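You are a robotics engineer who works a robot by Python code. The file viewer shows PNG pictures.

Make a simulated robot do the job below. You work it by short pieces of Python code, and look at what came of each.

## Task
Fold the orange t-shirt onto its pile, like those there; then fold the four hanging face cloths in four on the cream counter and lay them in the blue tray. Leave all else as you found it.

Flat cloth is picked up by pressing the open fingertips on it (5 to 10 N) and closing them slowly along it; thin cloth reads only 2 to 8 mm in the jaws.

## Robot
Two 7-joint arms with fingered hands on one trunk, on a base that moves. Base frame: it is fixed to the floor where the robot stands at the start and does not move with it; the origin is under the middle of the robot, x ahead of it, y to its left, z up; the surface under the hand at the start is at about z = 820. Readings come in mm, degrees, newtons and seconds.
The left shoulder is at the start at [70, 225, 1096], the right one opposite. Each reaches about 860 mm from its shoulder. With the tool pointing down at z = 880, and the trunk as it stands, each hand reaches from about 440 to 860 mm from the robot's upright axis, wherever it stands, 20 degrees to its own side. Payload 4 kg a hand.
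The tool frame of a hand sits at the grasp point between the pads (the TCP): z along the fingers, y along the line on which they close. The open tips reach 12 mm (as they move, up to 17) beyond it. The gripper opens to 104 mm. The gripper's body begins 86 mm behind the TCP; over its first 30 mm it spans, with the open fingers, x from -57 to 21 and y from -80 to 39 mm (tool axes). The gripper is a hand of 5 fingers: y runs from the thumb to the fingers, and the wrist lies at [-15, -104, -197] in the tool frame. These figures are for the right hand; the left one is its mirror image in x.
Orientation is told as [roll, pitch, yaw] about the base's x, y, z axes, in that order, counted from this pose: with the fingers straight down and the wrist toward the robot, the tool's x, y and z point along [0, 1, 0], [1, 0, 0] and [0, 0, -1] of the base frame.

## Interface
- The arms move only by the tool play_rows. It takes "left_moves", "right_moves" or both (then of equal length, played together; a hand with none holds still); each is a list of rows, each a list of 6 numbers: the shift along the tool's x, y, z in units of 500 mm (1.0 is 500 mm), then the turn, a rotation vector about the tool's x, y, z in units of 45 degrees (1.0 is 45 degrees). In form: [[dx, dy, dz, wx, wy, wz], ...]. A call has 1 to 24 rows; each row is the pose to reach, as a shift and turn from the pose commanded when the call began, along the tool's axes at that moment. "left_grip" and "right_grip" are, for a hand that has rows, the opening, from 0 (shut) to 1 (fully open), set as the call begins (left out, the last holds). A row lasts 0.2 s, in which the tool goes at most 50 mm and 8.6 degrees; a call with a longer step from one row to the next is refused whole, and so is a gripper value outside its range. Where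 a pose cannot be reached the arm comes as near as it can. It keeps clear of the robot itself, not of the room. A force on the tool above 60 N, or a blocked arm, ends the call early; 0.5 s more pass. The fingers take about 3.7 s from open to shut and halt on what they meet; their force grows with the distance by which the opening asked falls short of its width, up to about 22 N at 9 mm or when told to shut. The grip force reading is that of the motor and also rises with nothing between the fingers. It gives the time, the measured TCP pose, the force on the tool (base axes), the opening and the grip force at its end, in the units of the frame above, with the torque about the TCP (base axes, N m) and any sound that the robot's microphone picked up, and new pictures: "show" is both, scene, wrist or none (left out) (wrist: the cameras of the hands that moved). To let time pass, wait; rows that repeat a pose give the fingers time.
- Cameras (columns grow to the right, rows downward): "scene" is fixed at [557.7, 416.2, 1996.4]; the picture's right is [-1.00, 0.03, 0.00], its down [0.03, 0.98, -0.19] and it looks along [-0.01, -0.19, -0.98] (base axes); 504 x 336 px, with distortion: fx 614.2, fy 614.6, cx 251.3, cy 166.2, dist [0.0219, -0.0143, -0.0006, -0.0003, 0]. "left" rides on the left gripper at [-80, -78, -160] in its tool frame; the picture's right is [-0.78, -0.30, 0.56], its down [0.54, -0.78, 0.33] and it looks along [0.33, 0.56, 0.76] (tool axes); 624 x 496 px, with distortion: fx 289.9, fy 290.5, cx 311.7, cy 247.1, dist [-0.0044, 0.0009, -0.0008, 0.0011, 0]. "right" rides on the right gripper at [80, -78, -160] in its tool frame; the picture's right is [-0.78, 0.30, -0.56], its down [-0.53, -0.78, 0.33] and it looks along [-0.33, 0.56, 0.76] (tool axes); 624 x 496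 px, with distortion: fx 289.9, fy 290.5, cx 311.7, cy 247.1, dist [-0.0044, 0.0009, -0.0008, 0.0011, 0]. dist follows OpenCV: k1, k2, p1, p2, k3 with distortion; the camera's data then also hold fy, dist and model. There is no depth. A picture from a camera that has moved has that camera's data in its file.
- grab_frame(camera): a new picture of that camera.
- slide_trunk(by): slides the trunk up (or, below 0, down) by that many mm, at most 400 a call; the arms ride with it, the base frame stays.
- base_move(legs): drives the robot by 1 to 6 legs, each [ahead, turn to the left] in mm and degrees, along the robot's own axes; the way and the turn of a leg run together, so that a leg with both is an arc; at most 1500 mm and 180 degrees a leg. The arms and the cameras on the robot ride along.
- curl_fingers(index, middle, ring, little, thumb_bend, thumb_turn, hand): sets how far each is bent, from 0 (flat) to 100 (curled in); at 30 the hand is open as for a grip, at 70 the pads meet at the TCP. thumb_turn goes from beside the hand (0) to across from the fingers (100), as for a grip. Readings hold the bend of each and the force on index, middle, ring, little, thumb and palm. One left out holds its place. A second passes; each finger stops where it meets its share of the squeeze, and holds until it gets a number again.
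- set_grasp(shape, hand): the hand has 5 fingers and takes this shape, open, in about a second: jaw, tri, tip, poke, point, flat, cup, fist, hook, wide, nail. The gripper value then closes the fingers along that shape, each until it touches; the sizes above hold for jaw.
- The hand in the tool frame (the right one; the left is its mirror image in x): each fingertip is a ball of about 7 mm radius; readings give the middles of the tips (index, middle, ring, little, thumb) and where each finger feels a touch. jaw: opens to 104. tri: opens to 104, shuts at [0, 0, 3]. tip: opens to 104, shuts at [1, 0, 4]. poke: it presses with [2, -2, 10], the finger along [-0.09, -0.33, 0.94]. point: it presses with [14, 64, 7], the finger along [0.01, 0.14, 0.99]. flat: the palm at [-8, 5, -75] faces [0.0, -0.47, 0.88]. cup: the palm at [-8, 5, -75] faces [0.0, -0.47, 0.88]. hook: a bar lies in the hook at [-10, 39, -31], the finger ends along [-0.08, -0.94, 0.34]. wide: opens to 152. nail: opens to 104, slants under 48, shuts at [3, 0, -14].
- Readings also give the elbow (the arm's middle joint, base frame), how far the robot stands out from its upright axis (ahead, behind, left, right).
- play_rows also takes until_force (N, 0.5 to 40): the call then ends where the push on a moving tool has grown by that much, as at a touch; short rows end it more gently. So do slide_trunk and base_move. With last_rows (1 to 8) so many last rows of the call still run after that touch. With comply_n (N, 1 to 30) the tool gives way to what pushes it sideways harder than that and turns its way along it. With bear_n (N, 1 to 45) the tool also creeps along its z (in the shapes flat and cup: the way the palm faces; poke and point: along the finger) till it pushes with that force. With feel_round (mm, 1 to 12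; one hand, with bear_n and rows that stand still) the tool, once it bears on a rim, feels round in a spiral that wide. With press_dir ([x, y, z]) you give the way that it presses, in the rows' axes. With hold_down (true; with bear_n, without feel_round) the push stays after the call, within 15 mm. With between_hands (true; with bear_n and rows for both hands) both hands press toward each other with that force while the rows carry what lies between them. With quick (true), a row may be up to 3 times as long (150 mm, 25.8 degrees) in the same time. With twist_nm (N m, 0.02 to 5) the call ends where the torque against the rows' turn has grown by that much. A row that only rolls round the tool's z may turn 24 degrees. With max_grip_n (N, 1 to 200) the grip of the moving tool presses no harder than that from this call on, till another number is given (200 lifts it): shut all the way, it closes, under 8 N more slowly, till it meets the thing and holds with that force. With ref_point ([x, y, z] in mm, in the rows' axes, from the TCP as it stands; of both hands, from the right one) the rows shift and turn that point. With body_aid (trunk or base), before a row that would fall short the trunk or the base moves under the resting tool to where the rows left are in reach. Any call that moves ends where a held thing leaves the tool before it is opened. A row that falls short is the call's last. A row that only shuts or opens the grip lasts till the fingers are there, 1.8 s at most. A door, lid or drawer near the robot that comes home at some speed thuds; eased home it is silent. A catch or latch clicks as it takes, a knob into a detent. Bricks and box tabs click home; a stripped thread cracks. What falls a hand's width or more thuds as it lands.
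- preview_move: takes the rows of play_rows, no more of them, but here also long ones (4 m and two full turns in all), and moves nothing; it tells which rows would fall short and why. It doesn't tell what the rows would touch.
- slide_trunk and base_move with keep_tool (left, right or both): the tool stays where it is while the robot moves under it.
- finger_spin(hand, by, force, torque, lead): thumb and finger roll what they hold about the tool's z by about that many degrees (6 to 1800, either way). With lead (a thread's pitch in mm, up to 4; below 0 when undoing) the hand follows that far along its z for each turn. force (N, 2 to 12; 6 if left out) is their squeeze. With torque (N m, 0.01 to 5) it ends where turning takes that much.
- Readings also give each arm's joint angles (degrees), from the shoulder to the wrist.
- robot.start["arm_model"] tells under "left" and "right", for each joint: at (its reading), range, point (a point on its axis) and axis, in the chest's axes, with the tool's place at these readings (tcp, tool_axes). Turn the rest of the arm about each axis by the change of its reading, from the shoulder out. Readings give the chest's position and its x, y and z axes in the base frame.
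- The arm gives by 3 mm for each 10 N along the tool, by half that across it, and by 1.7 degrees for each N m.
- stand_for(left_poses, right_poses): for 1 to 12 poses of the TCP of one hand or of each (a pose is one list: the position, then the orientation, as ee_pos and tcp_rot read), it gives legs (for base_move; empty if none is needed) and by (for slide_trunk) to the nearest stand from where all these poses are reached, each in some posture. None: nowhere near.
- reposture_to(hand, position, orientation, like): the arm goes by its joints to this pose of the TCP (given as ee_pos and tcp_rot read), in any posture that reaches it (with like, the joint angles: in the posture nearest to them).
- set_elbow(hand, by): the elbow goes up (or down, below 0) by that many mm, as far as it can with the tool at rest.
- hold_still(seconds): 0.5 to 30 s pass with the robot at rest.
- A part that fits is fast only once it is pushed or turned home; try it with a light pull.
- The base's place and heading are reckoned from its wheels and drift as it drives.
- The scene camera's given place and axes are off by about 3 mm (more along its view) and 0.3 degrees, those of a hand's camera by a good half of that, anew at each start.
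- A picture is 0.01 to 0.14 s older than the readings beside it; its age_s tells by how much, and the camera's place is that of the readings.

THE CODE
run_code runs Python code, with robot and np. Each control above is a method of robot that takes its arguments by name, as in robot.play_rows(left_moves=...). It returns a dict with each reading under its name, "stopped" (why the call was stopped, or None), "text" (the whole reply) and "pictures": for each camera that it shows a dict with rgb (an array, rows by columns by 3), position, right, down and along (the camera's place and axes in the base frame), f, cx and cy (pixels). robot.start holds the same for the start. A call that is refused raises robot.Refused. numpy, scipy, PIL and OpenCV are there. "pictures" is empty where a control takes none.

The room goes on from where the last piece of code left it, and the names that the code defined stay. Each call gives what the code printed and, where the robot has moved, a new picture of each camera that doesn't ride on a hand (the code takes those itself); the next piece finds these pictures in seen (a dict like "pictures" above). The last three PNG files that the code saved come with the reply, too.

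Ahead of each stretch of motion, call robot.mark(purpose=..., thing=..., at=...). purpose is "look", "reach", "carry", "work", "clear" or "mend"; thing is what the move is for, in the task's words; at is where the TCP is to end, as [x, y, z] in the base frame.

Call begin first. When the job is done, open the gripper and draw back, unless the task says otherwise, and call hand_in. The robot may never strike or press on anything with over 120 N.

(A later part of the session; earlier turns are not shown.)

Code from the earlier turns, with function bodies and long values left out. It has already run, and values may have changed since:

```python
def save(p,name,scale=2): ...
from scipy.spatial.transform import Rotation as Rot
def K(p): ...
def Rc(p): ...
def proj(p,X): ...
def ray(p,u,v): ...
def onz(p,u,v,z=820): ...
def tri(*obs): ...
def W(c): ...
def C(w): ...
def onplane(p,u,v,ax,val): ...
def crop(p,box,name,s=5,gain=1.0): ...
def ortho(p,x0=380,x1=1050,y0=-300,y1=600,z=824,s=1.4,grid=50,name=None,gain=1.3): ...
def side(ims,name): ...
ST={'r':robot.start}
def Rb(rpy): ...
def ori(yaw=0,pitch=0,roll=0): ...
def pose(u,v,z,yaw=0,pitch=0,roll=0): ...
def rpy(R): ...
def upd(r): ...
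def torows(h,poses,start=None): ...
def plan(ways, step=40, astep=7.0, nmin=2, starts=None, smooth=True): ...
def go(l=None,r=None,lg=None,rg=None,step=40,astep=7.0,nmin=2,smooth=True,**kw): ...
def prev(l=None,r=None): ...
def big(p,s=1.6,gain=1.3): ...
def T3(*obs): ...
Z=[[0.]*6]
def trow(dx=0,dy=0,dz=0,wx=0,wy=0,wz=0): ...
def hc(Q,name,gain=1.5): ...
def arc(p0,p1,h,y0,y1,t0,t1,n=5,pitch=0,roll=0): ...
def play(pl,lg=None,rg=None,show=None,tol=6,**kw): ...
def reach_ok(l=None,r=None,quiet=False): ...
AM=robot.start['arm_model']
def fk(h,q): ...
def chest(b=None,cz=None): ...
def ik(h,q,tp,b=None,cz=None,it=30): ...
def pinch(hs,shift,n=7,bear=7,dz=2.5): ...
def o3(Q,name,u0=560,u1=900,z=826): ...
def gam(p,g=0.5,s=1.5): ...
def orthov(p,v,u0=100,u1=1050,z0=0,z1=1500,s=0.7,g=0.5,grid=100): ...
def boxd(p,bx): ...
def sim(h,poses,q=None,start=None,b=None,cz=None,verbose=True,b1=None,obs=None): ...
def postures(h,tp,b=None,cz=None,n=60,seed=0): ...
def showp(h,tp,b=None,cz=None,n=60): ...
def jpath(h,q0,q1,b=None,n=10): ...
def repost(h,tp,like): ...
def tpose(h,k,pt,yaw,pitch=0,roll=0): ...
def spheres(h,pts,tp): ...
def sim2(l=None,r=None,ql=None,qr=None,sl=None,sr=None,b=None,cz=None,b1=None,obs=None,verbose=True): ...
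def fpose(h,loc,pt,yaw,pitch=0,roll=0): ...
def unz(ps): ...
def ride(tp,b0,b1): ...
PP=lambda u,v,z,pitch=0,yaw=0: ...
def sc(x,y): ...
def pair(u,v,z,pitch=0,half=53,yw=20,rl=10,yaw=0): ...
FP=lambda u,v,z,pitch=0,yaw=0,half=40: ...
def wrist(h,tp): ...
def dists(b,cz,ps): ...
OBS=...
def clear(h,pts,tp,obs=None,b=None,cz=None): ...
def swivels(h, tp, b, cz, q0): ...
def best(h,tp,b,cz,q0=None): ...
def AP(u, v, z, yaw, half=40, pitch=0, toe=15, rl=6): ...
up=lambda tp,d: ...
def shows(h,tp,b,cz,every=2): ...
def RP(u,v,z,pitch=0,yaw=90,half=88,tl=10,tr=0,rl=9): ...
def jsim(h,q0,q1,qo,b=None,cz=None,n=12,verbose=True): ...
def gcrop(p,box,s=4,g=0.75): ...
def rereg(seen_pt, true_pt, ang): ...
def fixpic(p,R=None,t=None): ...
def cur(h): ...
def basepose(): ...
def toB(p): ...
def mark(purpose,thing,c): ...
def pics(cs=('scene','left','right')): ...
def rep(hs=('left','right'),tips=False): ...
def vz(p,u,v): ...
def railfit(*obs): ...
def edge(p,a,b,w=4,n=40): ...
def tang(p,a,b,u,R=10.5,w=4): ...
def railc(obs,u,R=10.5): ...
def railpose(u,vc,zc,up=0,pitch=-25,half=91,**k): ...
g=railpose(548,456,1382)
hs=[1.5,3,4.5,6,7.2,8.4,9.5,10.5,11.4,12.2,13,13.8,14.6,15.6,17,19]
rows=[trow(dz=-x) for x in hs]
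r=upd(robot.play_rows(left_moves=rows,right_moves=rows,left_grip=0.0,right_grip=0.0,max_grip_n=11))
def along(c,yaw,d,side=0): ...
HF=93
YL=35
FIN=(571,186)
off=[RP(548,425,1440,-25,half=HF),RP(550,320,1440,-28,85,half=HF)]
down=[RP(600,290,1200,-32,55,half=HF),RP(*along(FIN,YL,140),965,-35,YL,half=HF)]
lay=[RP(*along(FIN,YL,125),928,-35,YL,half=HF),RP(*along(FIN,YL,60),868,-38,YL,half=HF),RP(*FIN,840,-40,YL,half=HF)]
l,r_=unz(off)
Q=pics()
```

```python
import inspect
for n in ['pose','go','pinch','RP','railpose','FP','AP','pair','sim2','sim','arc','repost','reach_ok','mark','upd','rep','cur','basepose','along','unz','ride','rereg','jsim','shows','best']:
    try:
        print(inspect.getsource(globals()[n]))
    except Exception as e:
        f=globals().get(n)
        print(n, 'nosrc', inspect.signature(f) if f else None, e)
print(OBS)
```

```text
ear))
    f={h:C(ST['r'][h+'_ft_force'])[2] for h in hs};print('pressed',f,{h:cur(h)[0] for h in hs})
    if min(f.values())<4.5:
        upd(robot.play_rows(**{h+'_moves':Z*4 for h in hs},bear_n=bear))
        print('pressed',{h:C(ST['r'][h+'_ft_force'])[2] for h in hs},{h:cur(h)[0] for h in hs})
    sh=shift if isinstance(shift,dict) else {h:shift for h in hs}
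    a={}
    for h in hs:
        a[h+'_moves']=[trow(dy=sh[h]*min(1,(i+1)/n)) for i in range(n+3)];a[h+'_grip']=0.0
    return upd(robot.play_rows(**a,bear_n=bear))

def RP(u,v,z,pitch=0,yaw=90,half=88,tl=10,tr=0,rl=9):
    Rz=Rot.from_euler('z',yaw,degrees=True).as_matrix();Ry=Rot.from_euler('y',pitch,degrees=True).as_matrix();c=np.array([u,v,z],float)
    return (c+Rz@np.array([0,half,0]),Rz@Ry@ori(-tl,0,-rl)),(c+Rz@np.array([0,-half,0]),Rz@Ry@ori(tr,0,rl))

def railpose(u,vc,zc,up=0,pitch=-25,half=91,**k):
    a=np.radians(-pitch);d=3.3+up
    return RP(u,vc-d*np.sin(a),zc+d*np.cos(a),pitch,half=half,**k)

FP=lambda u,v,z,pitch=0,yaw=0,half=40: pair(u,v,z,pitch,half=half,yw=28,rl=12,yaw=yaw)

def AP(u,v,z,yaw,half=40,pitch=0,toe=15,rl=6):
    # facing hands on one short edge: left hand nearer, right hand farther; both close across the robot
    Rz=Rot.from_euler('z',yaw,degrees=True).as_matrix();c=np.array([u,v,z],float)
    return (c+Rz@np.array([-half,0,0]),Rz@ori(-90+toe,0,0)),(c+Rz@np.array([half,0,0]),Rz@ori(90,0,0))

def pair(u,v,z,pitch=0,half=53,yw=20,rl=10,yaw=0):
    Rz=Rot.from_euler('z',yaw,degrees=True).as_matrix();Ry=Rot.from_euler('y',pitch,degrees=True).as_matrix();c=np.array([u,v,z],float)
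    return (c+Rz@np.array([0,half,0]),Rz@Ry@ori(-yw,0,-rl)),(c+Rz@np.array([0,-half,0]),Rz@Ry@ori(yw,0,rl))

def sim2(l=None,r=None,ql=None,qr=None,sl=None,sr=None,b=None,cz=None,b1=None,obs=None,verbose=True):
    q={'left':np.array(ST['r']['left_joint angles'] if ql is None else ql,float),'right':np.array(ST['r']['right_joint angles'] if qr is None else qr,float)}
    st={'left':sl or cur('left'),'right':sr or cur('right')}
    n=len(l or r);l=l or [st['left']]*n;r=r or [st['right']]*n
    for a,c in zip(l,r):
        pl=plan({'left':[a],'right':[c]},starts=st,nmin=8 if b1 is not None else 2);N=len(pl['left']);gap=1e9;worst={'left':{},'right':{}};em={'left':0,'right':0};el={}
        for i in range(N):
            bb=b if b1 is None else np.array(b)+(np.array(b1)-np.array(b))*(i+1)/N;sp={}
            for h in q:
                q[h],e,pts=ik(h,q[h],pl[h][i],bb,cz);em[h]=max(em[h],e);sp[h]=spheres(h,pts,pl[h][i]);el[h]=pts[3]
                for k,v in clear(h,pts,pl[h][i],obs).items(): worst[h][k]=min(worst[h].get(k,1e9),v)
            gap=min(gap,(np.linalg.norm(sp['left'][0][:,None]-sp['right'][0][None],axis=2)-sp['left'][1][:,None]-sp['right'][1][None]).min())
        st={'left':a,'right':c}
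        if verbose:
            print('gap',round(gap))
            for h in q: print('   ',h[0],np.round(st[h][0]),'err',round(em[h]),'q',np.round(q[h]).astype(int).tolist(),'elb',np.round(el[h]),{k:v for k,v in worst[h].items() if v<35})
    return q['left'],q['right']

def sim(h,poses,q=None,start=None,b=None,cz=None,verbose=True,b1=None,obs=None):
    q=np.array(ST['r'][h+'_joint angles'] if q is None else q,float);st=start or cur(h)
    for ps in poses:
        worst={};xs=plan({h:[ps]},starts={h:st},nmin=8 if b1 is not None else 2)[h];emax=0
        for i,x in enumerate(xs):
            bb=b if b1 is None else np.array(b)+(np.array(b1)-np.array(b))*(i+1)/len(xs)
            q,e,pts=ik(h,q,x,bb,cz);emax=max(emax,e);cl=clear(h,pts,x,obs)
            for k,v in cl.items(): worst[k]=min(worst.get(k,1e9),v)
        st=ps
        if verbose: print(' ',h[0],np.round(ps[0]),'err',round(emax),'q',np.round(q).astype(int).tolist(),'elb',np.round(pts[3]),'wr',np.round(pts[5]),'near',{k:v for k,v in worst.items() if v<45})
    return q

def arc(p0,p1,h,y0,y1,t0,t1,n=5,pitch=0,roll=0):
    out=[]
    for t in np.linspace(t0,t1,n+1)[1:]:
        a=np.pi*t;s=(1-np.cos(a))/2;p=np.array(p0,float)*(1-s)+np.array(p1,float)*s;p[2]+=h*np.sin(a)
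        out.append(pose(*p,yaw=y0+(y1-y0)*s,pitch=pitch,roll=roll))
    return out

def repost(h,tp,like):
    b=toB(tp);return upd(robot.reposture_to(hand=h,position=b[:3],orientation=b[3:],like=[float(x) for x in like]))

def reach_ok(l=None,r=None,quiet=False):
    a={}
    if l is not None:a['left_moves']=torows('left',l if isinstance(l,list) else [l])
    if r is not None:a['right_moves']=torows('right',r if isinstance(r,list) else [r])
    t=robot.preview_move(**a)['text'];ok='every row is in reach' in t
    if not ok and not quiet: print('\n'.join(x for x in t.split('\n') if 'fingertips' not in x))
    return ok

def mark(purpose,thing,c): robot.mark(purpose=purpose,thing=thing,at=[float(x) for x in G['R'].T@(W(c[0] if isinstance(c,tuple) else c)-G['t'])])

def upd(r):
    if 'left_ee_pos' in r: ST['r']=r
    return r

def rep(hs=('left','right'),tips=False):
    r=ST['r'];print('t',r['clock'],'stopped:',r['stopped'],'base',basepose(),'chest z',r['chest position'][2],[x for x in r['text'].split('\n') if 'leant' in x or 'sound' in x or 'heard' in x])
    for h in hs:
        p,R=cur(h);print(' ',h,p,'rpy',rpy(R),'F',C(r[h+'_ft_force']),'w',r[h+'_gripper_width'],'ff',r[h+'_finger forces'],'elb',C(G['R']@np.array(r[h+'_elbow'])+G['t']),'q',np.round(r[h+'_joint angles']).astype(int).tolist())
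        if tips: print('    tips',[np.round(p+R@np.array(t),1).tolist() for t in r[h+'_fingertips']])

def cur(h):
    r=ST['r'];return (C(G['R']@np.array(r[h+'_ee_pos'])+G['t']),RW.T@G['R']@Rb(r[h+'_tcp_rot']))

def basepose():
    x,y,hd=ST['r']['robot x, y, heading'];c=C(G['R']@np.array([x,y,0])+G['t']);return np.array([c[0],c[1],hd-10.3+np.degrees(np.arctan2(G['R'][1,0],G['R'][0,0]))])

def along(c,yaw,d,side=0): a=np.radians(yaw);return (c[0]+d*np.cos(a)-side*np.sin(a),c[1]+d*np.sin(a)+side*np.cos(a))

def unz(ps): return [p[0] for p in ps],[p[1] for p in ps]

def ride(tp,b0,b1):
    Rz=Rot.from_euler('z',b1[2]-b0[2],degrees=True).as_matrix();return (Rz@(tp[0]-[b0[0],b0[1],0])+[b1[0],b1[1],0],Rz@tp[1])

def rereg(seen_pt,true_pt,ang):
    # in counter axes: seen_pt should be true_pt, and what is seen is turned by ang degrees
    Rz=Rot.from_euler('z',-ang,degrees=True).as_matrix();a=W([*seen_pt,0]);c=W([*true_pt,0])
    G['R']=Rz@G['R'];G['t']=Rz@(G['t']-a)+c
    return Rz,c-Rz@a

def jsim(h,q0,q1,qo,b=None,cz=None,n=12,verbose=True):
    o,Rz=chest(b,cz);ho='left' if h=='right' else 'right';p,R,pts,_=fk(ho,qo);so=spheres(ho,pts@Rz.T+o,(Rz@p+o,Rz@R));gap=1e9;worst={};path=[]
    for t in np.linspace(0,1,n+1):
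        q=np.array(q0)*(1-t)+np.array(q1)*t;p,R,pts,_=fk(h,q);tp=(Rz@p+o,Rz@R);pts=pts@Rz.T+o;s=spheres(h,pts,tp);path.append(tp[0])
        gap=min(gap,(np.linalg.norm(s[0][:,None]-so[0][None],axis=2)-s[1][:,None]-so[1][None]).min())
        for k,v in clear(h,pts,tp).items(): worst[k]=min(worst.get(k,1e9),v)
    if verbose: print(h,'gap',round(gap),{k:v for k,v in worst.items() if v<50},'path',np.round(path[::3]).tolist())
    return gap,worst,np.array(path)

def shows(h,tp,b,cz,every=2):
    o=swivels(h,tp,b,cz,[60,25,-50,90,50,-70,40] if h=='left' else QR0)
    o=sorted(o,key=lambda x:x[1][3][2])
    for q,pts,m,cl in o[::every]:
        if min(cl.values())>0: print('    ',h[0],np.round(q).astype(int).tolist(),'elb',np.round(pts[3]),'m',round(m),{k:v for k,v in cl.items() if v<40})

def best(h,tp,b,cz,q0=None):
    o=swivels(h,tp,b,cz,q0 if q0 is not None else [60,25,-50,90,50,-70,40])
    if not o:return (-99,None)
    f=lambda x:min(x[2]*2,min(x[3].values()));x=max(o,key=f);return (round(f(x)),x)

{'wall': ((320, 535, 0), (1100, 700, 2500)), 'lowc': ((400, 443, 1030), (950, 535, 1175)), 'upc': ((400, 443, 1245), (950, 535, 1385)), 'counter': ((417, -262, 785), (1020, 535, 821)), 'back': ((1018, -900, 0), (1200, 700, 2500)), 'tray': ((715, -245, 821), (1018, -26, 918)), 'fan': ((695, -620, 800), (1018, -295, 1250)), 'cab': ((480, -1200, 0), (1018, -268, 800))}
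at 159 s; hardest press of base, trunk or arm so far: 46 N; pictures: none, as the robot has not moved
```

```python
P=pics();rep()
print(P.keys())
from PIL import Image
Image.fromarray(P['scene']['rgb']).resize((1008,672)).save('s.png')
side([P['left']['rgb'],P['right']['rgb']],'h.png')
print([ (np.round(a[0]).tolist(),np.round(rpy(a[0][1]) if False else 0)) for a in []])
print(down,lay)
```

```text
t 158.9 stopped: None base [135.7 -71.   41.8] chest z 1283.3 []
  left [ 458.2  328.1 1440.1] rpy [ -3.8 -27.1  73.9] F [1.2 0.7 1.1] w 5.4 ff [0.0, 0.1, 0.0, 0.1, 0.0, 0.0] elb [ 116.7  323.5 1548. ] q [146, 18, -102, 99, 80, -103, 100]
  right [ 643.4  311.8 1439. ] rpy [  9.4 -28.1  84.9] F [-1.3  0.1 -1.3] w 0.7 ff [0.0, 0.0, 0.1, 0.0, 0.0, 0.0] elb [ 647.5 -102.7 1350. ] q [101, 28, -53, 72, 91, -67, 5]
dict_keys(['scene', 'left', 'right'])
Traceback (most recent call last):
  File "code83", line 5, in <module>
    side([P['left']['rgb'],P['right']['rgb']],'h.png')
    ~~~~^^^^^^^^^^^^^^^^^^^^^^^^^^^^^^^^^^^^^^^^^^^^^^
  File "code4", line 18, in side
    w=sum(i.width for i in ims);h=max(i.height for i in ims);o=Image.new('RGB',(w,h));x=0
  File "code4", line 18, in <genexpr>
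    w=sum(i.width for i in ims);h=max(i.height for i in ims);o=Image.new('RGB',(w,h));x=0
          ^^^^^^^
AttributeError: 'numpy.ndarray' object has no attribute 'width'
at 162 s; hardest press of base, trunk or arm so far: 46 N; pictures: s.png
```

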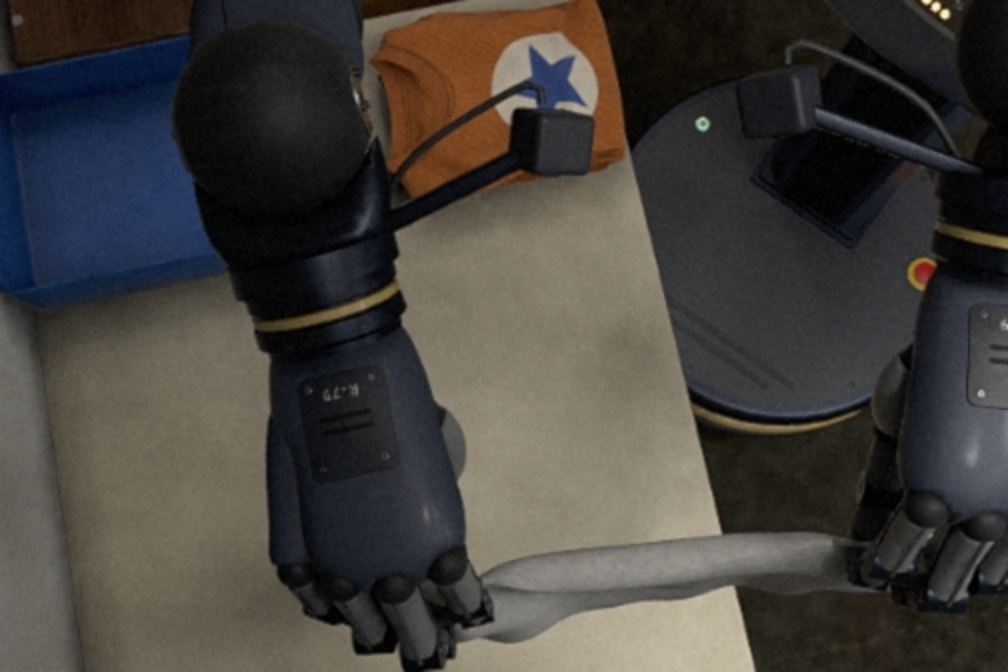

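```python
side([Image.fromarray(P['left']['rgb']),Image.fromarray(P['right']['rgb'])],'h.png')
def pp(x): return (np.round(x[0]).tolist(),np.round(rpy(x[1])).tolist())
for a in down: print('down',pp(a[0]),pp(a[1]))
for a in lay: print('lay',pp(a[0]),pp(a[1]))
print(AM['left']['range'],AM['right']['range'])
```

```text
down ([524.0, 343.0, 1200.0], [-3.0, -31.0, 43.0]) ([676.0, 237.0, 1200.0], [9.0, -32.0, 55.0])
down ([632.0, 342.0, 965.0], [-2.0, -34.0, 23.0]) ([739.0, 190.0, 965.0], [9.0, -35.0, 35.0])
lay ([620.0, 334.0, 928.0], [-2.0, -34.0, 23.0]) ([727.0, 182.0, 928.0], [9.0, -35.0, 35.0])
lay ([567.0, 297.0, 868.0], [-1.0, -37.0, 22.0]) ([673.0, 144.0, 868.0], [9.0, -38.0, 35.0])
lay ([518.0, 262.0, 840.0], [-1.0, -39.0, 22.0]) ([624.0, 110.0, 840.0], [9.0, -40.0, 35.0])
[[-66.0, 170.0], [-23.0, 147.0], [-147.0, 147.0], [2.0, 144.0], [-164.0, 164.0], [-115.0, 115.0], [-172.0, 172.0]] [[-66.0, 170.0], [-23.0, 147.0], [-147.0, 147.0], [2.0, 144.0], [-164.0, 164.0], [-115.0, 115.0], [-172.0, 172.0]]
at 162 s; hardest press of base, trunk or arm so far: 46 N; pictures: h.png
```

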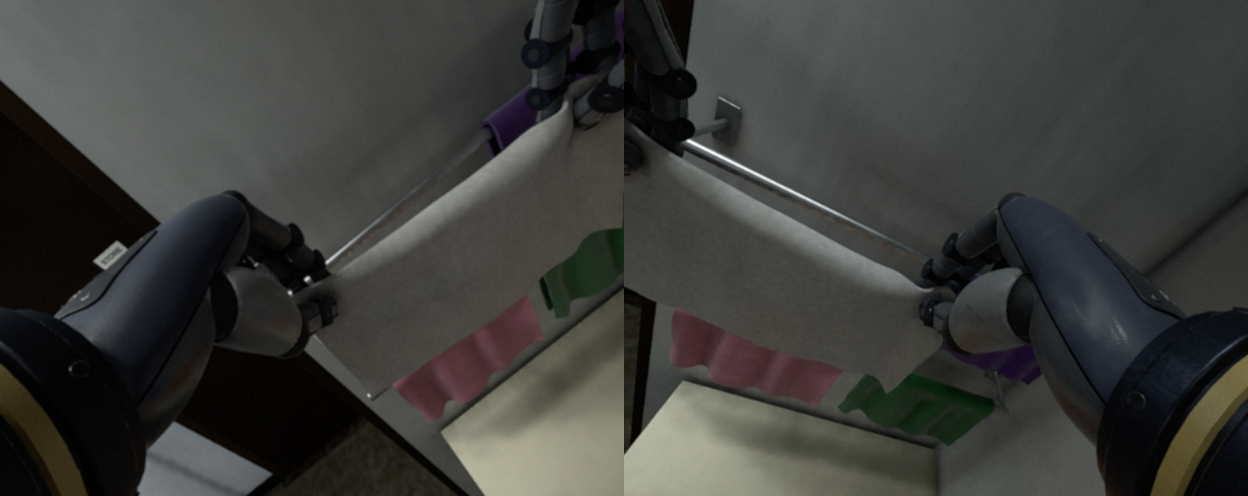

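```python
def mk(FIN,YL,HF=93,mid=None):
    c1=along(FIN,YL,140);c2=along(FIN,YL,125);c3=along(FIN,YL,60)
    dn=[RP(*(mid or (600,290)),1200,-32,(YL+85)/2-5,half=HF),RP(*c1,965,-35,YL,half=HF)]
    ly=[RP(*c2,928,-35,YL,half=HF),RP(*c3,868,-38,YL,half=HF),RP(*FIN,840,-40,YL,half=HF)]
    return dn,ly
for FIN_,YL_ in [((571,186),35),((545,190),42),((540,180),50)]:
    print('=====',FIN_,YL_)
    dn,ly=mk(FIN_,YL_,mid=(570,290))
    sim2(*unz(dn+ly))
```

```text
===== (571, 186) 35
gap 39
    l [ 494.  343. 1200.] err 0 q [124, 29, -119, 129, 36, -78, 116] elb [ 127.  419. 1443.] {}
    r [ 646.  237. 1200.] err 0 q [72, 51, -64, 123, 33, -60, 64] elb [ 661. -232. 1224.] {'fan': 17}
gap 42
    l [632. 342. 965.] err 0 q [90, 14, -130, 90, -8, -53, 129] elb [ 237.  406. 1269.] {}
    r [739. 190. 965.] err 0 q [40, 49, -67, 106, -17, -52, 93] elb [ 612. -266. 1113.] {'fan': 8}
gap 45
    l [620. 334. 928.] err 1 q [85, 13, -131, 89, -12, -55, 131] elb [ 238.  403. 1241.] {}
    r [727. 182. 928.] err 0 q [36, 48, -67, 104, -25, -51, 98] elb [ 600. -270. 1097.] {}
gap 45
    l [567. 297. 868.] err 0 q [75, 13, -134, 92, -23, -68, 134] elb [ 228.  396. 1187.] {}
    r [673. 144. 868.] err 0 q [23, 47, -69, 104, -45, -54, 110] elb [ 566. -296. 1068.] {}
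gap 45
    l [518. 262. 840.] err 0 q [69, 13, -137, 96, -29, -78, 134] elb [ 218.  388. 1153.] {}
    r [624. 110. 840.] err 0 q [15, 47, -71, 106, -57, -59, 116] elb [ 542. -318. 1056.] {}
===== (545, 190) 42
gap 40
    l [ 491.  339. 1200.] err 0 q [125, 26, -119, 129, 39, -82, 119] elb [ 141.  409. 1451.] {}
    r [ 649.  241. 1200.] err 0 q [71, 51, -63, 120, 37, -55, 59] elb [ 660. -235. 1222.] {'fan': 15}
gap 43
    l [587. 353. 965.] err 0 q [93, 15, -135, 99, -4, -64, 133] elb [ 231.  412. 1285.] {}
    r [711. 215. 965.] err 0 q [38, 46, -63, 106, -16, -46, 87] elb [ 604. -259. 1098.] {'fan': 10}
gap 45
    l [576. 343. 928.] err 0 q [88, 14, -136, 97, -8, -67, 135] elb [ 235.  407. 1257.] {}
    r [700. 205. 928.] err 0 q [32, 45, -63, 104, -24, -44, 91] elb [ 590. -266. 1082.] {}
gap 45
    l [527. 299. 868.] err 0 q [77, 11, -140, 98, -17, -80, 138] elb [ 237.  392. 1196.] {}
    r [652. 161. 868.] err 0 q [18, 45, -61, 104, -47, -44, 105] elb [ 548. -302. 1053.] {}
gap 45
    l [483. 259. 840.] err 0 q [70, 9, -143, 100, -21, -91, 138] elb [ 235.  376. 1156.] {}
    r [607. 121. 840.] err 0 q [8, 46, -62, 106, -62, -48, 114] elb [ 522. -331. 1046.] {}
===== (540, 180) 50
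gap 41
    l [ 488.  333. 1200.] err 0 q [126, 23, -119, 128, 43, -86, 123] elb [ 156.  397. 1459.] {}
    r [ 652.  247. 1200.] err 0 q [71, 51, -62, 118, 42, -50, 53] elb [ 659. -236. 1219.] {'fan': 14}
gap 44
    l [559. 347. 965.] err 0 q [95, 11, -138, 104, 4, -76, 137] elb [ 248.  398. 1297.] {}
    r [701. 227. 965.] err 0 q [35, 46, -58, 104, -10, -36, 77] elb [ 596. -261. 1089.] {'fan': 10}
gap 45
    l [549. 336. 928.] err 0 q [90, 9, -140, 102, 1, -79, 139] elb [ 255.  392. 1267.] {}
    r [692. 216. 928.] err 0 q [28, 44, -56, 102, -18, -33, 80] elb [ 578. -270. 1070.] {}
gap 45
    l [507. 286. 868.] err 0 q [78, 4, -144, 101, -5, -92, 143] elb [ 267.  366. 1200.] {}
    r [650. 166. 868.] err 0 q [8, 42, -45, 103, -45, -26, 93] elb [ 513. -315. 1031.] {}
gap 45
    l [469. 240. 840.] err 0 q [69, 2, -145, 101, -10, -102, 142] elb [ 264.  344. 1150.] {'torso': 34}
    r [611. 120. 840.] err 0 q [-8, 39, -35, 105, -68, -22, 106] elb [ 453. -353. 1018.] {}
at 162 s; hardest press of base, trunk or arm so far: 46 N; pictures: none, as the robot has not moved
```

```python
OBS['upc']=((680,443,1245),(950,535,1395))
OBS['upr']=((395,447,1370),(950,535,1392))
def evalseq(h,q,st,poses,b=None,cz=None,verbose=False,obs=None):
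    rg=np.array(AM[h]['range']);q=np.array(q,float);out=[];Q=[]
    for ps in poses:
        xs=plan({h:[ps]},starts={h:st})[h];em=0;mm=1e9;worst={}
        for x in xs:
            q,e,pts=ik(h,q,x,b,cz);em=max(em,e);mm=min(mm,np.minimum(q-rg[:,0],rg[:,1]-q).min())
            for k,v in clear(h,pts,x,obs).items(): worst[k]=min(worst.get(k,1e9),v)
        st=ps;k=min(worst,key=worst.get);out.append((round(em),round(mm),worst[k],k));Q.append(q.copy())
        if verbose: print('  ',h[0],np.round(ps[0]),out[-1],np.round(q).astype(int).tolist(),np.round(pts[3]))
    return out,Q
def AP(u,v,z,yaw,half=43,toe=15,rl=8,toer=5):
    Rz=Rot.from_euler('z',yaw,degrees=True).as_matrix();c=np.array([u,v,z],float)
    Ry=lambda a:Rot.from_euler('y',a,degrees=True).as_matrix()
    return (c+Rz@np.array([-half,0,0]),Rz@Ry(-rl)@ori(-90+toe,0,0)),(c+Rz@np.array([half,0,0]),Rz@Ry(rl*0.5)@ori(90-toer,0,0))
a=AP(600,200,850,0);print(a[0][1][:,2],a[1][1][:,2])
def seq(FIN,YL):
    dn,ly=mk(FIN,YL,mid=(570,290));cc=along(FIN,YL,55)
    back=[RP(*along(FIN,YL,-35),850,-40,YL,half=93),RP(*along(FIN,YL,-35),900,-25,YL,half=93)]
    e0=along(cc,YL,0,-110);e1=along(cc,YL,0,110)
    f=[AP(*e0,880,YL),AP(*e0,835,YL),AP(*cc,935,YL),AP(*e1,850,YL),AP(*along(cc,YL,0,140),890,YL)]
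    pc=along(cc,YL,0,60)
    pk=[FP(*along(pc,YL,-50),900,0,YL),FP(*along(pc,YL,-50),845,0,YL),FP(*along(pc,YL,-50),1050,-20,YL)]
    return dn+ly+back+f+pk
S=seq((560,180),35);L_,R_=unz(S)
for h,ps in (('left',L_),('right',R_)):
    o=swivels(h,cur(h),basepose(),None,ST['r'][h+'_joint angles'])
    o=sorted(o,key=lambda x:x[1][3][2])
    for q,pts,m,cl in o[::2]:
        out,Q=evalseq(h,q,cur(h),ps)
        print(h,np.round(q).astype(int).tolist(),np.round(pts[3]),'err',max(x[0] for x in out),'m',[x[1] for x in out],'cl',min((x[2],x[3]) for x in out))
```

```text
[ 0.1  0.  -1. ] [-0.1  0.  -1. ]
left [139, 19, -93, 99, 73, -111, 98] [ 137.  348. 1523.] err 8 m [6, 16, 23, 19, 16, 15, 16, 4, 4, 4, 3, 2, 3, 20, 21] cl (11, 'torso')
left [147, 18, -102, 99, 80, -103, 100] [ 117.  324. 1548.] err 8 m [14, 16, 15, 12, 9, 8, 9, 3, 3, 3, 2, 2, 3, 20, 21] cl (10, 'torso')
left [161, 12, -120, 99, 93, -87, 101] [  87.  258. 1589.] err 8 m [9, 2, 2, 2, 2, 2, 3, 2, 2, 2, 2, 2, 3, 19, 21] cl (10, 'torso')
right [86, 1, -4, 73, 49, -98, -5] [ 587.   25. 1279.] err 1 m [17, 21, 27, 24, 22, 21, 16, 16, 38, 36, 30, 28, 30, 36, 13] cl (1, 'torso')
right [87, 7, -13, 73, 58, -92, -1] [ 608.   -2. 1284.] err 1 m [21, 21, 36, 30, 24, 23, 16, 16, 44, 43, 33, 31, 33, 36, 13] cl (6, 'torso')
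right [89, 13, -23, 73, 67, -86, 2] [ 625.  -29. 1294.] err 1 m [21, 21, 36, 37, 29, 27, 16, 16, 50, 50, 35, 33, 34, 36, 13] cl (15, 'torso')
right [91, -21, 30, 73, 12, -110, -27] [ 497.   97. 1305.] err 1 m [2, 2, 4, 6, 12, 16, 3, 6, 25, 22, 21, 19, 20, 27, 13] cl (-52, 'torso')
right [96, 24, -43, 73, 83, -73, 5] [ 646.  -80. 1329.] err 1 m [21, 21, 36, 37, 37, 31, 16, 16, 42, 43, 36, 34, 26, 36, 13] cl (-7, 'fan')
right [101, 28, -53, 73, 91, -67, 6] [ 649. -103. 1350.] err 29 m [21, 21, 36, 37, 37, 31, 16, 3, 4, 2, 3, 4, 2, 4, 5] cl (-10, 'fan')
right [112, 33, -75, 73, 108, -56, 3] [ 644. -137. 1396.] err 33 m [21, 21, 36, 37, 37, 31, 16, 4, 5, 3, 4, 5, 2, 2, 4] cl (-11, 'fan')
right [124, 34, -95, 73, 125, -46, -3] [ 626. -158. 1441.] err 35 m [21, 21, 28, 24, 22, 20, 16, 11, 16, 13, 14, 15, 2, 2, 6] cl (-11, 'fan')
right [134, 31, -114, 73, 145, -39, -13] [ 601. -166. 1481.] err 26 m [2, 21, 23, 20, 18, 16, 16, 9, 21, 18, 18, 19, 3, 5, 6] cl (-9, 'fan')
at 162 s; hardest press of base, trunk or arm so far: 46 N; pictures: none, as the robot has not moved
```

```python
print('right lowered');o,Q=evalseq('right',[89,13,-23,73,67,-86,2],cur('right'),R_,verbose=True)
print('left');o,QL=evalseq('left',ST['r']['left_joint angles'],cur('left'),L_,verbose=True)
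for i in (1,6):
    print('swivel at',i)
    o=sorted(swivels('left',L_[i],basepose(),None,QL[i]),key=lambda x:x[1][3][2])
    for q,pts,m,cl in o[::2]:
        out,Q=evalseq('left',q,L_[i],L_[i+1:])
        print(np.round(q).astype(int).tolist(),np.round(pts[3]),'err',max(x[0] for x in out),'m',[x[1] for x in out],'cl',min((x[2],x[3]) for x in out))
```

```text
right lowered
   r [ 646.  237. 1200.] (0, 21, 62, 'torso') [44, 29, -27, 123, 29, -76, 35] [ 602. -162. 1087.]
   r [728. 184. 965.] (0, 21, 67, 'torso') [10, 26, -22, 109, -11, -44, 48] [ 484. -247.  992.]
   r [716. 176. 928.] (0, 36, 63, 'torso') [5, 24, -21, 106, -17, -38, 51] [ 459. -256.  982.]
   r [662. 138. 868.] (0, 37, 48, 'torso') [-10, 16, -15, 106, -35, -24, 57] [ 368. -282.  966.]
   r [613. 104. 840.] (0, 29, 25, 'torso') [-23, 6, -8, 107, -49, -11, 60] [ 279. -288.  972.]
   r [585.  84. 850.] (0, 27, 15, 'torso') [-29, 4, -7, 113, -51, -10, 59] [ 247. -304.  986.]
   r [585.  84. 900.] (0, 16, 27, 'torso') [-19, 26, -20, 128, -20, -48, 51] [ 372. -348.  994.]
   r [703. 146. 880.] (0, 16, 23, 'fan') [53, 40, -63, 67, 99, -66, -65] [ 632. -196. 1133.]
   r [703. 146. 835.] (0, 50, 66, 'fan') [50, 37, -63, 61, 99, -63, -70] [ 622. -184. 1115.]
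   r [640. 236. 935.] (0, 50, 79, 'fan') [60, 31, -66, 73, 93, -65, -48] [ 634. -138. 1146.]
   r [577. 326. 850.] (1, 35, 45, 'torso') [57, 12, -70, 52, 89, -57, -52] [ 579.  -43. 1113.]
   r [560. 351. 890.] (0, 33, 43, 'torso') [61, 10, -71, 54, 88, -58, -46] [ 580.  -27. 1130.]
   r [553. 199. 900.] (0, 34, 47, 'torso') [43, 42, -67, 110, 36, -56, 50] [ 610. -225. 1098.]
   r [553. 199. 845.] (0, 36, 59, 'fan') [38, 39, -69, 103, 31, -49, 49] [ 596. -224. 1078.]
   r [ 553.  199. 1050.] (0, 13, 39, 'fan') [49, 45, -61, 131, 24, -70, 55] [ 628. -229. 1128.]
left
   l [ 494.  343. 1200.] (0, 14, 49, 'torso') [124, 29, -119, 129, 36, -78, 116] [ 127.  419. 1443.]
   l [621. 336. 965.] (0, 16, 59, 'torso') [90, 14, -131, 93, -8, -55, 129] [ 234.  409. 1271.]
   l [609. 328. 928.] (1, 15, 58, 'torso') [85, 14, -132, 92, -12, -57, 131] [ 235.  406. 1243.]
   l [556. 291. 868.] (0, 12, 55, 'torso') [75, 13, -135, 94, -23, -70, 134] [ 227.  397. 1187.]
   l [507. 256. 840.] (0, 9, 46, 'counter') [69, 13, -138, 98, -29, -80, 134] [ 217.  388. 1152.]
   l [478. 236. 850.] (1, 8, 53, 'torso') [68, 14, -139, 104, -30, -86, 132] [ 211.  391. 1150.]
   l [478. 236. 900.] (0, 9, 56, 'torso') [81, 19, -133, 117, -10, -75, 126] [ 206.  421. 1220.]
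   l [633.  97. 880.] (8, 3, 10, 'torso') [96, -18, -144, 72, 14, 0, 97] [ 345.  263. 1300.]
   l [633.  97. 835.] (7, 3, 10, 'torso') [88, -18, -144, 66, 79, -1, 26] [ 345.  263. 1254.]
   l [570. 187. 935.] (0, 3, 11, 'torso') [106, -1, -141, 91, 78, -2, 25] [ 289.  344. 1357.]
   l [507. 277. 850.] (0, 2, 39, 'torso') [94, 13, -145, 88, 62, 4, 22] [ 238.  406. 1291.]
   l [490. 302. 890.] (0, 2, 33, 'lowc') [100, 19, -145, 94, 22, 5, 61] [ 208.  423. 1324.]
   l [507. 265. 900.] (0, 3, 35, 'lowc') [91, 24, -128, 101, 38, -25, 85] [ 187.  438. 1278.]
   l [507. 265. 845.] (0, 20, 71, 'torso') [82, 23, -126, 94, 31, -23, 85] [ 189.  432. 1229.]
   l [ 507.  265. 1050.] (0, 21, 74, 'torso') [100, 35, -116, 123, 25, -44, 88] [ 127.  459. 1322.]
swivel at 1
[16, -7, -21, 93, -3, -40, 4] [152. 180. 975.] err 1 m [16, 17, 19, 20, 18, 10, 10, 12, 25, 37, 28, 29, 21] cl (-48, 'torso')
[14, -14, -14, 93, 0, -39, -9] [167. 143. 979.] err 1 m [9, 11, 15, 17, 10, 5, 5, 7, 19, 30, 19, 19, 18] cl (-52, 'torso')
[13, -21, -8, 93, 2, -40, -20] [183. 111. 988.] err 1 m [3, 5, 11, 15, 4, 2, 3, 4, 15, 26, 14, 14, 12] cl (-52, 'torso')
[33, 16, -52, 93, -10, -43, 50] [ 127.  324. 1022.] err 0 m [39, 39, 38, 39, 27, 20, 19, 22, 41, 50, 43, 45, 21] cl (5, 'torso')
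[47, 23, -71, 93, -12, -46, 71] [ 137.  379. 1074.] err 1 m [46, 46, 46, 40, 27, 20, 18, 21, 42, 44, 43, 45, 21] cl (19, 'torso')
[61, 25, -91, 93, -12, -49, 90] [ 159.  413. 1136.] err 1 m [48, 48, 46, 40, 27, 8, 7, 7, 2, 2, 3, 19, 21] cl (12, 'torso')
[77, 22, -111, 93, -10, -52, 109] [ 192.  425. 1204.] err 1 m [35, 31, 28, 27, 27, 5, 5, 3, 2, 2, 3, 19, 21] cl (10, 'torso')
[90, 14, -131, 93, -8, -55, 129] [ 234.  409. 1271.] err 8 m [15, 12, 9, 8, 9, 3, 3, 3, 2, 2, 3, 20, 21] cl (10, 'torso')
[96, 9, -140, 93, -6, -56, 139] [ 257.  390. 1301.] err 8 m [6, 3, 2, 2, 3, 2, 2, 2, 2, 2, 3, 20, 21] cl (10, 'torso')
swivel at 6
[-9, 1, -29, 117, -10, -47, 12] [ 13. 119. 955.] err 1 m [13, 12, 15, 30, 42, 35, 35, 21] cl (-29, 'torso')
[-13, -6, -23, 117, -7, -46, 0] [ 26.  76. 960.] err 1 m [9, 9, 11, 24, 36, 27, 27, 21] cl (-49, 'torso')
[-16, -14, -18, 117, -3, -45, -12] [ 44.  36. 971.] err 1 m [5, 5, 7, 18, 29, 18, 18, 17] cl (-52, 'torso')
[-18, -21, -14, 117, 1, -45, -23] [ 64.   2. 986.] err 1 m [2, 3, 4, 15, 26, 14, 14, 13] cl (-52, 'torso')
[22, 30, -67, 117, -19, -59, 65] [  28.  332. 1012.] err 1 m [21, 19, 22, 42, 50, 43, 45, 21] cl (18, 'torso')
[39, 33, -86, 117, -18, -64, 82] [  65.  387. 1062.] err 0 m [15, 13, 16, 19, 21, 15, 41, 21] cl (18, 'torso')
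[57, 32, -106, 117, -16, -69, 99] [ 113.  421. 1121.] err 1 m [5, 5, 2, 2, 2, 3, 19, 21] cl (10, 'torso')
[74, 25, -125, 117, -12, -73, 117] [ 173.  429. 1186.] err 8 m [4, 4, 4, 3, 2, 3, 19, 21] cl (11, 'torso')
[81, 19, -133, 117, -10, -75, 126] [ 206.  421. 1220.] err 8 m [3, 3, 3, 2, 2, 3, 20, 21] cl (10, 'torso')
at 162 s; hardest press of base, trunk or arm so far: 46 N; pictures: none, as the robot has not moved
```

```python
qr=ST['r']['right_joint angles'];ql=ST['r']['left_joint angles'];res=[]
for FIN_,YL_ in [((560,180),35),((585,215),38),((560,215),40)]:
  for mu in (530,570,610):
    for mv in (310,345):
      for mz,my in ((1200,80),(1100,75),(1100,60),(1200,60)):
        dn,ly=mk(FIN_,YL_);dn[0]=RP(mu,mv,mz,-32,my,half=93)
        l,r=unz(dn+ly)
        o,Q=evalseq('right',qr,cur('right'),r);o2,Q2=evalseq('left',ql,cur('left'),l)
        res.append((min(x[2] for x in o),min(x[1] for x in o),min((x[2],x[3]) for x in o2),min(x[1] for x in o2),max(x[0] for x in o+o2),FIN_,YL_,mu,mv,mz,my))
for x in sorted(res,key=lambda x:-x[0])[:25]:print(x)
```

```text
(40, 33, (46, 'counter'), 2, 1, (560, 180), 35, 530, 345, 1100, 75)
(40, 35, (46, 'counter'), 2, 1, (560, 180), 35, 570, 345, 1100, 75)
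(40, 36, (46, 'counter'), 2, 1, (560, 180), 35, 610, 345, 1100, 75)
(40, 35, (46, 'counter'), 5, 1, (560, 180), 35, 610, 345, 1100, 60)
(40, 37, (44, 'counter'), 2, 1, (585, 215), 38, 530, 345, 1200, 80)
(40, 39, (44, 'counter'), 2, 1, (585, 215), 38, 530, 345, 1100, 75)
(40, 29, (44, 'counter'), 7, 1, (585, 215), 38, 530, 345, 1100, 60)
(40, 41, (44, 'counter'), 2, 1, (585, 215), 38, 570, 345, 1200, 80)
(40, 42, (44, 'counter'), 2, 1, (585, 215), 38, 570, 345, 1100, 75)
(40, 35, (44, 'counter'), 7, 1, (585, 215), 38, 570, 345, 1100, 60)
(40, 43, (44, 'counter'), 2, 1, (585, 215), 38, 610, 345, 1200, 80)
(40, 40, (44, 'counter'), 2, 1, (585, 215), 38, 610, 345, 1100, 75)
(40, 40, (44, 'counter'), 7, 1, (585, 215), 38, 610, 345, 1100, 60)
(40, 36, (47, 'counter'), 2, 1, (560, 215), 40, 530, 345, 1200, 80)
(40, 38, (47, 'counter'), 2, 1, (560, 215), 40, 530, 345, 1100, 75)
(40, 29, (47, 'counter'), 5, 1, (560, 215), 40, 530, 345, 1100, 60)
(40, 39, (47, 'counter'), 2, 1, (560, 215), 40, 570, 345, 1200, 80)
(40, 41, (47, 'counter'), 2, 1, (560, 215), 40, 570, 345, 1100, 75)
(40, 35, (47, 'counter'), 5, 1, (560, 215), 40, 570, 345, 1100, 60)
(40, 41, (44, 'torso'), 2, 1, (560, 215), 40, 610, 345, 1200, 80)
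(40, 40, (47, 'counter'), 2, 1, (560, 215), 40, 610, 345, 1100, 75)
(40, 40, (47, 'counter'), 5, 1, (560, 215), 40, 610, 345, 1100, 60)
(39, 32, (46, 'counter'), 5, 1, (560, 180), 35, 570, 345, 1100, 60)
(39, 34, (47, 'counter'), 2, 1, (560, 215), 40, 530, 310, 1100, 75)
(39, 28, (47, 'counter'), 10, 1, (560, 215), 40, 530, 345, 1200, 60)
at 162 s; hardest press of base, trunk or arm so far: 46 N; pictures: none, as the robot has not moved
```

```python
FIN=(578,205);YL=36
dn,ly=mk(FIN,YL);dn[0]=RP(600,345,1130,-32,60,half=93)
back=[RP(*along(FIN,YL,-35),850,-40,YL,half=93),RP(*along(FIN,YL,-30),890,-25,YL,half=93)]
q1,q2=sim2(*unz(dn+ly+back))
cc=along(FIN,YL,55);e0=along(cc,YL,0,-110);e1=along(cc,YL,0,110)
f=[AP(*e0,880,YL),AP(*e0,835,YL),AP(*cc,935,YL),AP(*e1,850,YL),AP(*along(cc,YL,0,140),890,YL)]
for h,i in (('left',0),('right',1)):
    o=sorted(swivels(h,f[0][i],basepose(),None,[63,-2,-95,58,86,-38,-29] if i==0 else [53,40,-63,67,99,-66,-65]),key=lambda x:x[1][3][2])
    for q,pts,m,cl in o[::2]:
        out,Q=evalseq(h,q,f[0][i],[x[i] for x in f[1:]])
        print(h,np.round(q).astype(int).tolist(),np.round(pts[3]),'err',max(x[0] for x in out),'m',[x[1] for x in out],'cl',min((x[2],x[3]) for x in out))
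```

```text
gap 41
    l [ 519.  392. 1130.] err 0 q [116, 25, -127, 119, 27, -76, 122] elb [ 162.  424. 1406.] {}
    r [ 681.  298. 1130.] err 0 q [63, 42, -63, 106, 30, -45, 53] elb [ 651. -193. 1176.] {}
gap 41
    l [637. 363. 965.] err 0 q [91, 13, -132, 88, -7, -51, 132] elb [ 239.  405. 1275.] {}
    r [746. 212. 965.] err 0 q [33, 43, -55, 102, -15, -47, 81] elb [ 590. -250. 1078.] {}
gap 45
    l [624. 354. 928.] err 1 q [86, 13, -133, 86, -12, -53, 134] elb [ 240.  402. 1248.] {}
    r [734. 203. 928.] err 0 q [29, 41, -54, 100, -23, -45, 86] elb [ 575. -256. 1062.] {}
gap 45
    l [572. 316. 868.] err 0 q [77, 13, -136, 90, -22, -66, 137] elb [ 231.  396. 1194.] {}
    r [681. 165. 868.] err 0 q [14, 40, -53, 101, -45, -45, 99] elb [ 529. -291. 1032.] {}
gap 45
    l [523. 280. 840.] err 0 q [71, 13, -139, 94, -27, -77, 136] elb [ 221.  389. 1161.] {}
    r [633. 130. 840.] err 0 q [5, 40, -53, 103, -59, -48, 108] elb [ 498. -320. 1023.] {}
gap 45
    l [495. 260. 850.] err 1 q [70, 14, -140, 101, -28, -83, 134] elb [ 215.  394. 1161.] {}
    r [604. 109. 850.] err 0 q [1, 43, -54, 110, -61, -51, 107] elb [ 490. -341. 1030.] {}
gap 45
    l [499. 263. 890.] err 0 q [82, 18, -135, 111, -9, -69, 129] elb [ 211.  419. 1228.] {}
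    r [608. 112. 890.] err 0 q [9, 48, -53, 122, -24, -58, 85] elb [ 532. -334. 1056.] {}
left [31, -21, -32, 65, 23, -68, -48] [ 251.  162. 1032.] err 0 m [2, 4, 15, 25] cl (-32, 'torso')
left [39, -12, -48, 64, 37, -62, -36] [ 251.  219. 1043.] err 0 m [10, 12, 27, 38] cl (-15, 'torso')
left [50, -6, -68, 64, 51, -53, -25] [ 261.  275. 1079.] err 0 m [16, 19, 37, 49] cl (3, 'torso')
left [62, -3, -89, 64, 66, -41, -15] [ 280.  309. 1132.] err 1 m [18, 21, 41, 54] cl (13, 'lowc')
left [69, -4, -99, 64, 73, -35, -11] [ 292.  317. 1162.] err 1 m [17, 20, 41, 49] cl (12, 'lowc')
left [81, -8, -119, 64, 89, -22, -7] [ 316.  311. 1221.] err 0 m [14, 16, 27, 31] cl (10, 'lowc')
left [89, -13, -133, 64, 111, -12, -13] [ 334.  288. 1262.] err 0 m [9, 11, 14, 24] cl (10, 'lowc')
left [92, -17, -140, 64, 136, -7, -30] [ 342.  272. 1279.] err 0 m [6, 7, 8, 16] cl (10, 'lowc')
left [94, -19, -144, 64, 160, -6, -51] [ 346.  262. 1287.] err 1 m [2, 3, 6, 10] cl (8, 'torso')
right [42, 4, 11, 56, 33, -100, -83] [ 533.  -57. 1053.] err 0 m [17, 14, 10, 7] cl (-1, 'torso')
right [44, 0, 21, 56, 23, -103, -88] [ 521.  -35. 1057.] err 0 m [15, 12, 6, 3] cl (-6, 'torso')
right [46, -5, 30, 56, 12, -104, -93] [ 511.  -14. 1065.] err 0 m [13, 7, 3, 2] cl (-8, 'torso')
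right [48, -9, 40, 56, 1, -105, -98] [ 504.    6. 1077.] err 0 m [13, 2, 2, 3] cl (-9, 'torso')
right [52, -12, 50, 56, -9, -104, -104] [ 499.   24. 1092.] err 0 m [12, 3, 3, 3] cl (-8, 'torso')
right [56, -15, 60, 56, -19, -103, -109] [ 497.   40. 1109.] err 0 m [9, 3, 2, 3] cl (-9, 'torso')
right [60, -17, 70, 56, -29, -101, -113] [ 497.   53. 1129.] err 0 m [7, 3, 3, 3] cl (-8, 'torso')
right [57, 33, -63, 56, 100, -69, -70] [ 631. -154. 1135.] err 0 m [46, 48, 27, 25] cl (32, 'torso')
right [62, 35, -74, 56, 108, -64, -71] [ 640. -155. 1155.] err 0 m [46, 49, 28, 26] cl (35, 'torso')
right [67, 36, -85, 56, 118, -60, -73] [ 648. -152. 1175.] err 1 m [45, 46, 28, 27] cl (37, 'torso')
right [77, 35, -107, 56, 137, -53, -79] [ 657. -140. 1213.] err 1 m [26, 27, 27, 25] cl (37, 'torso')
right [85, 31, -127, 56, 157, -49, -88] [ 658. -118. 1246.] err 1 m [5, 6, 5, 6] cl (35, 'torso')
at 162 s; hardest press of base, trunk or arm so far: 46 N; pictures: none, as the robot has not moved
```

```python
FIN=(578,200);YL=36
dn,ly=mk(FIN,YL);dn[0]=RP(600,345,1130,-32,60,half=93)
sim2(*unz(dn))
if reach_ok(*unz(dn+ly)):
    mark('carry','beige face cloth',dn[-1][1])
    go(*unz(dn),step=42)
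    rep()
P=pics()
side([Image.fromarray(P['left']['rgb']),Image.fromarray(P['right']['rgb'])],'h.png')
```

```text
gap 41
    l [ 519.  392. 1130.] err 0 q [116, 25, -127, 119, 27, -76, 122] elb [ 162.  424. 1406.] {}
    r [ 681.  298. 1130.] err 0 q [63, 42, -63, 106, 30, -45, 53] elb [ 651. -193. 1176.] {}
gap 41
    l [637. 358. 965.] err 0 q [91, 13, -132, 88, -7, -51, 131] elb [ 241.  404. 1275.] {}
    r [746. 207. 965.] err 0 q [33, 43, -54, 103, -15, -47, 82] elb [ 590. -255. 1079.] {}
t 165.6 stopped: None base [135.7 -71.   41.8] chest z 1283.7 []
  left [637.6 360.5 966.3] rpy [ -1.8 -34.4  23.7] F [0.2 1.4 1.4] w 5.1 ff [0.0, 0.0, 0.0, 0.1, 0.0, 0.1] elb [ 219.6  414.9 1246. ] q [85, 17, -123, 87, -8, -50, 121]
  right [746.7 206.  965.8] rpy [  8.6 -35.3  36. ] F [-1.3  0.7  0.2] w 0.7 ff [0.0, 0.0, 0.1, 0.1, 0.1, 0.1] elb [ 588.2 -255.4 1079. ] q [33, 43, -54, 102, -16, -47, 82]
at 166 s; hardest press of base, trunk or arm so far: 46 N; pictures: scene, h.png
```

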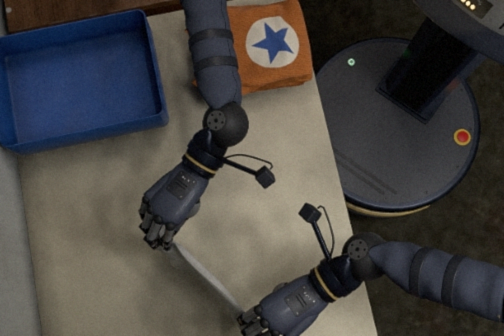

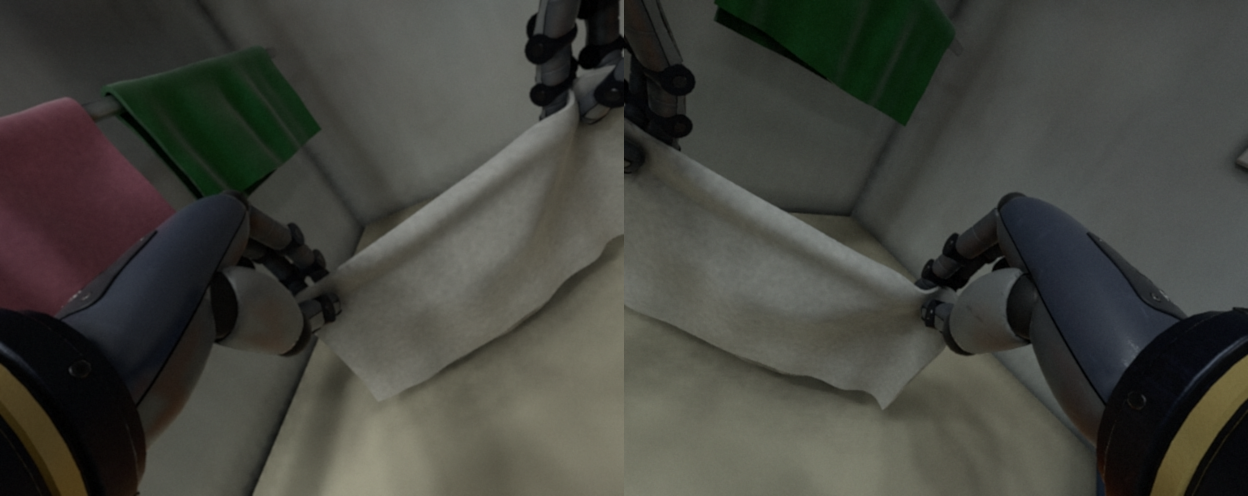

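```python
def laypath(FIN,YL,HF=93):
    return [RP(*along(FIN,YL,d),z,p,YL,half=HF) for d,z,p in ((122,934,-35),(88,903,-36),(48,868,-38),(12,846,-40),(0,841,-40))]
ly=laypath(FIN,YL)
mark('work','beige face cloth',ly[-1][1])
go(*unz(ly),step=22)
rep(tips=True)
P=pics()
side([Image.fromarray(P['left']['rgb']),Image.fromarray(P['right']['rgb'])],'h.png')
ortho(P['scene'],420,820,0,480,z=828,s=2,name='o.png')
```

```text
t 169.3 stopped: None base [135.7 -71.   41.8] chest z 1283.0 []
  left [522.6 275.  839.9] rpy [ -0.7 -39.3  22.7] F [-0.6  1.4 -1.3] w 5.1 ff [0.0, 0.0, 0.0, 0.0, 0.0, 0.1] elb [ 166.3  397.3 1117. ] q [60, 21, -123, 94, -36, -70, 124]
    tips [[536.4, 273.1, 844.9], [527.2, 288.8, 842.5], [514.9, 300.9, 842.7], [503.4, 313.6, 851.7], [521.0, 268.8, 835.3]]
  right [631.8 124.4 841.6] rpy [  8.9 -39.6  36.5] F [-1.2  1.2  1.4] w 0.7 ff [0.0, 0.1, 0.0, 0.0, 0.0, 0.1] elb [ 498.5 -325.2 1027. ] q [5, 42, -53, 104, -58, -47, 107]
    tips [[634.5, 133.2, 843.7], [647.8, 124.2, 844.7], [650.8, 105.1, 842.7], [657.6, 88.9, 849.0], [633.8, 118.5, 837.5]]
at 169 s; hardest press of base, trunk or arm so far: 46 N; pictures: scene, h.png, o.png
```

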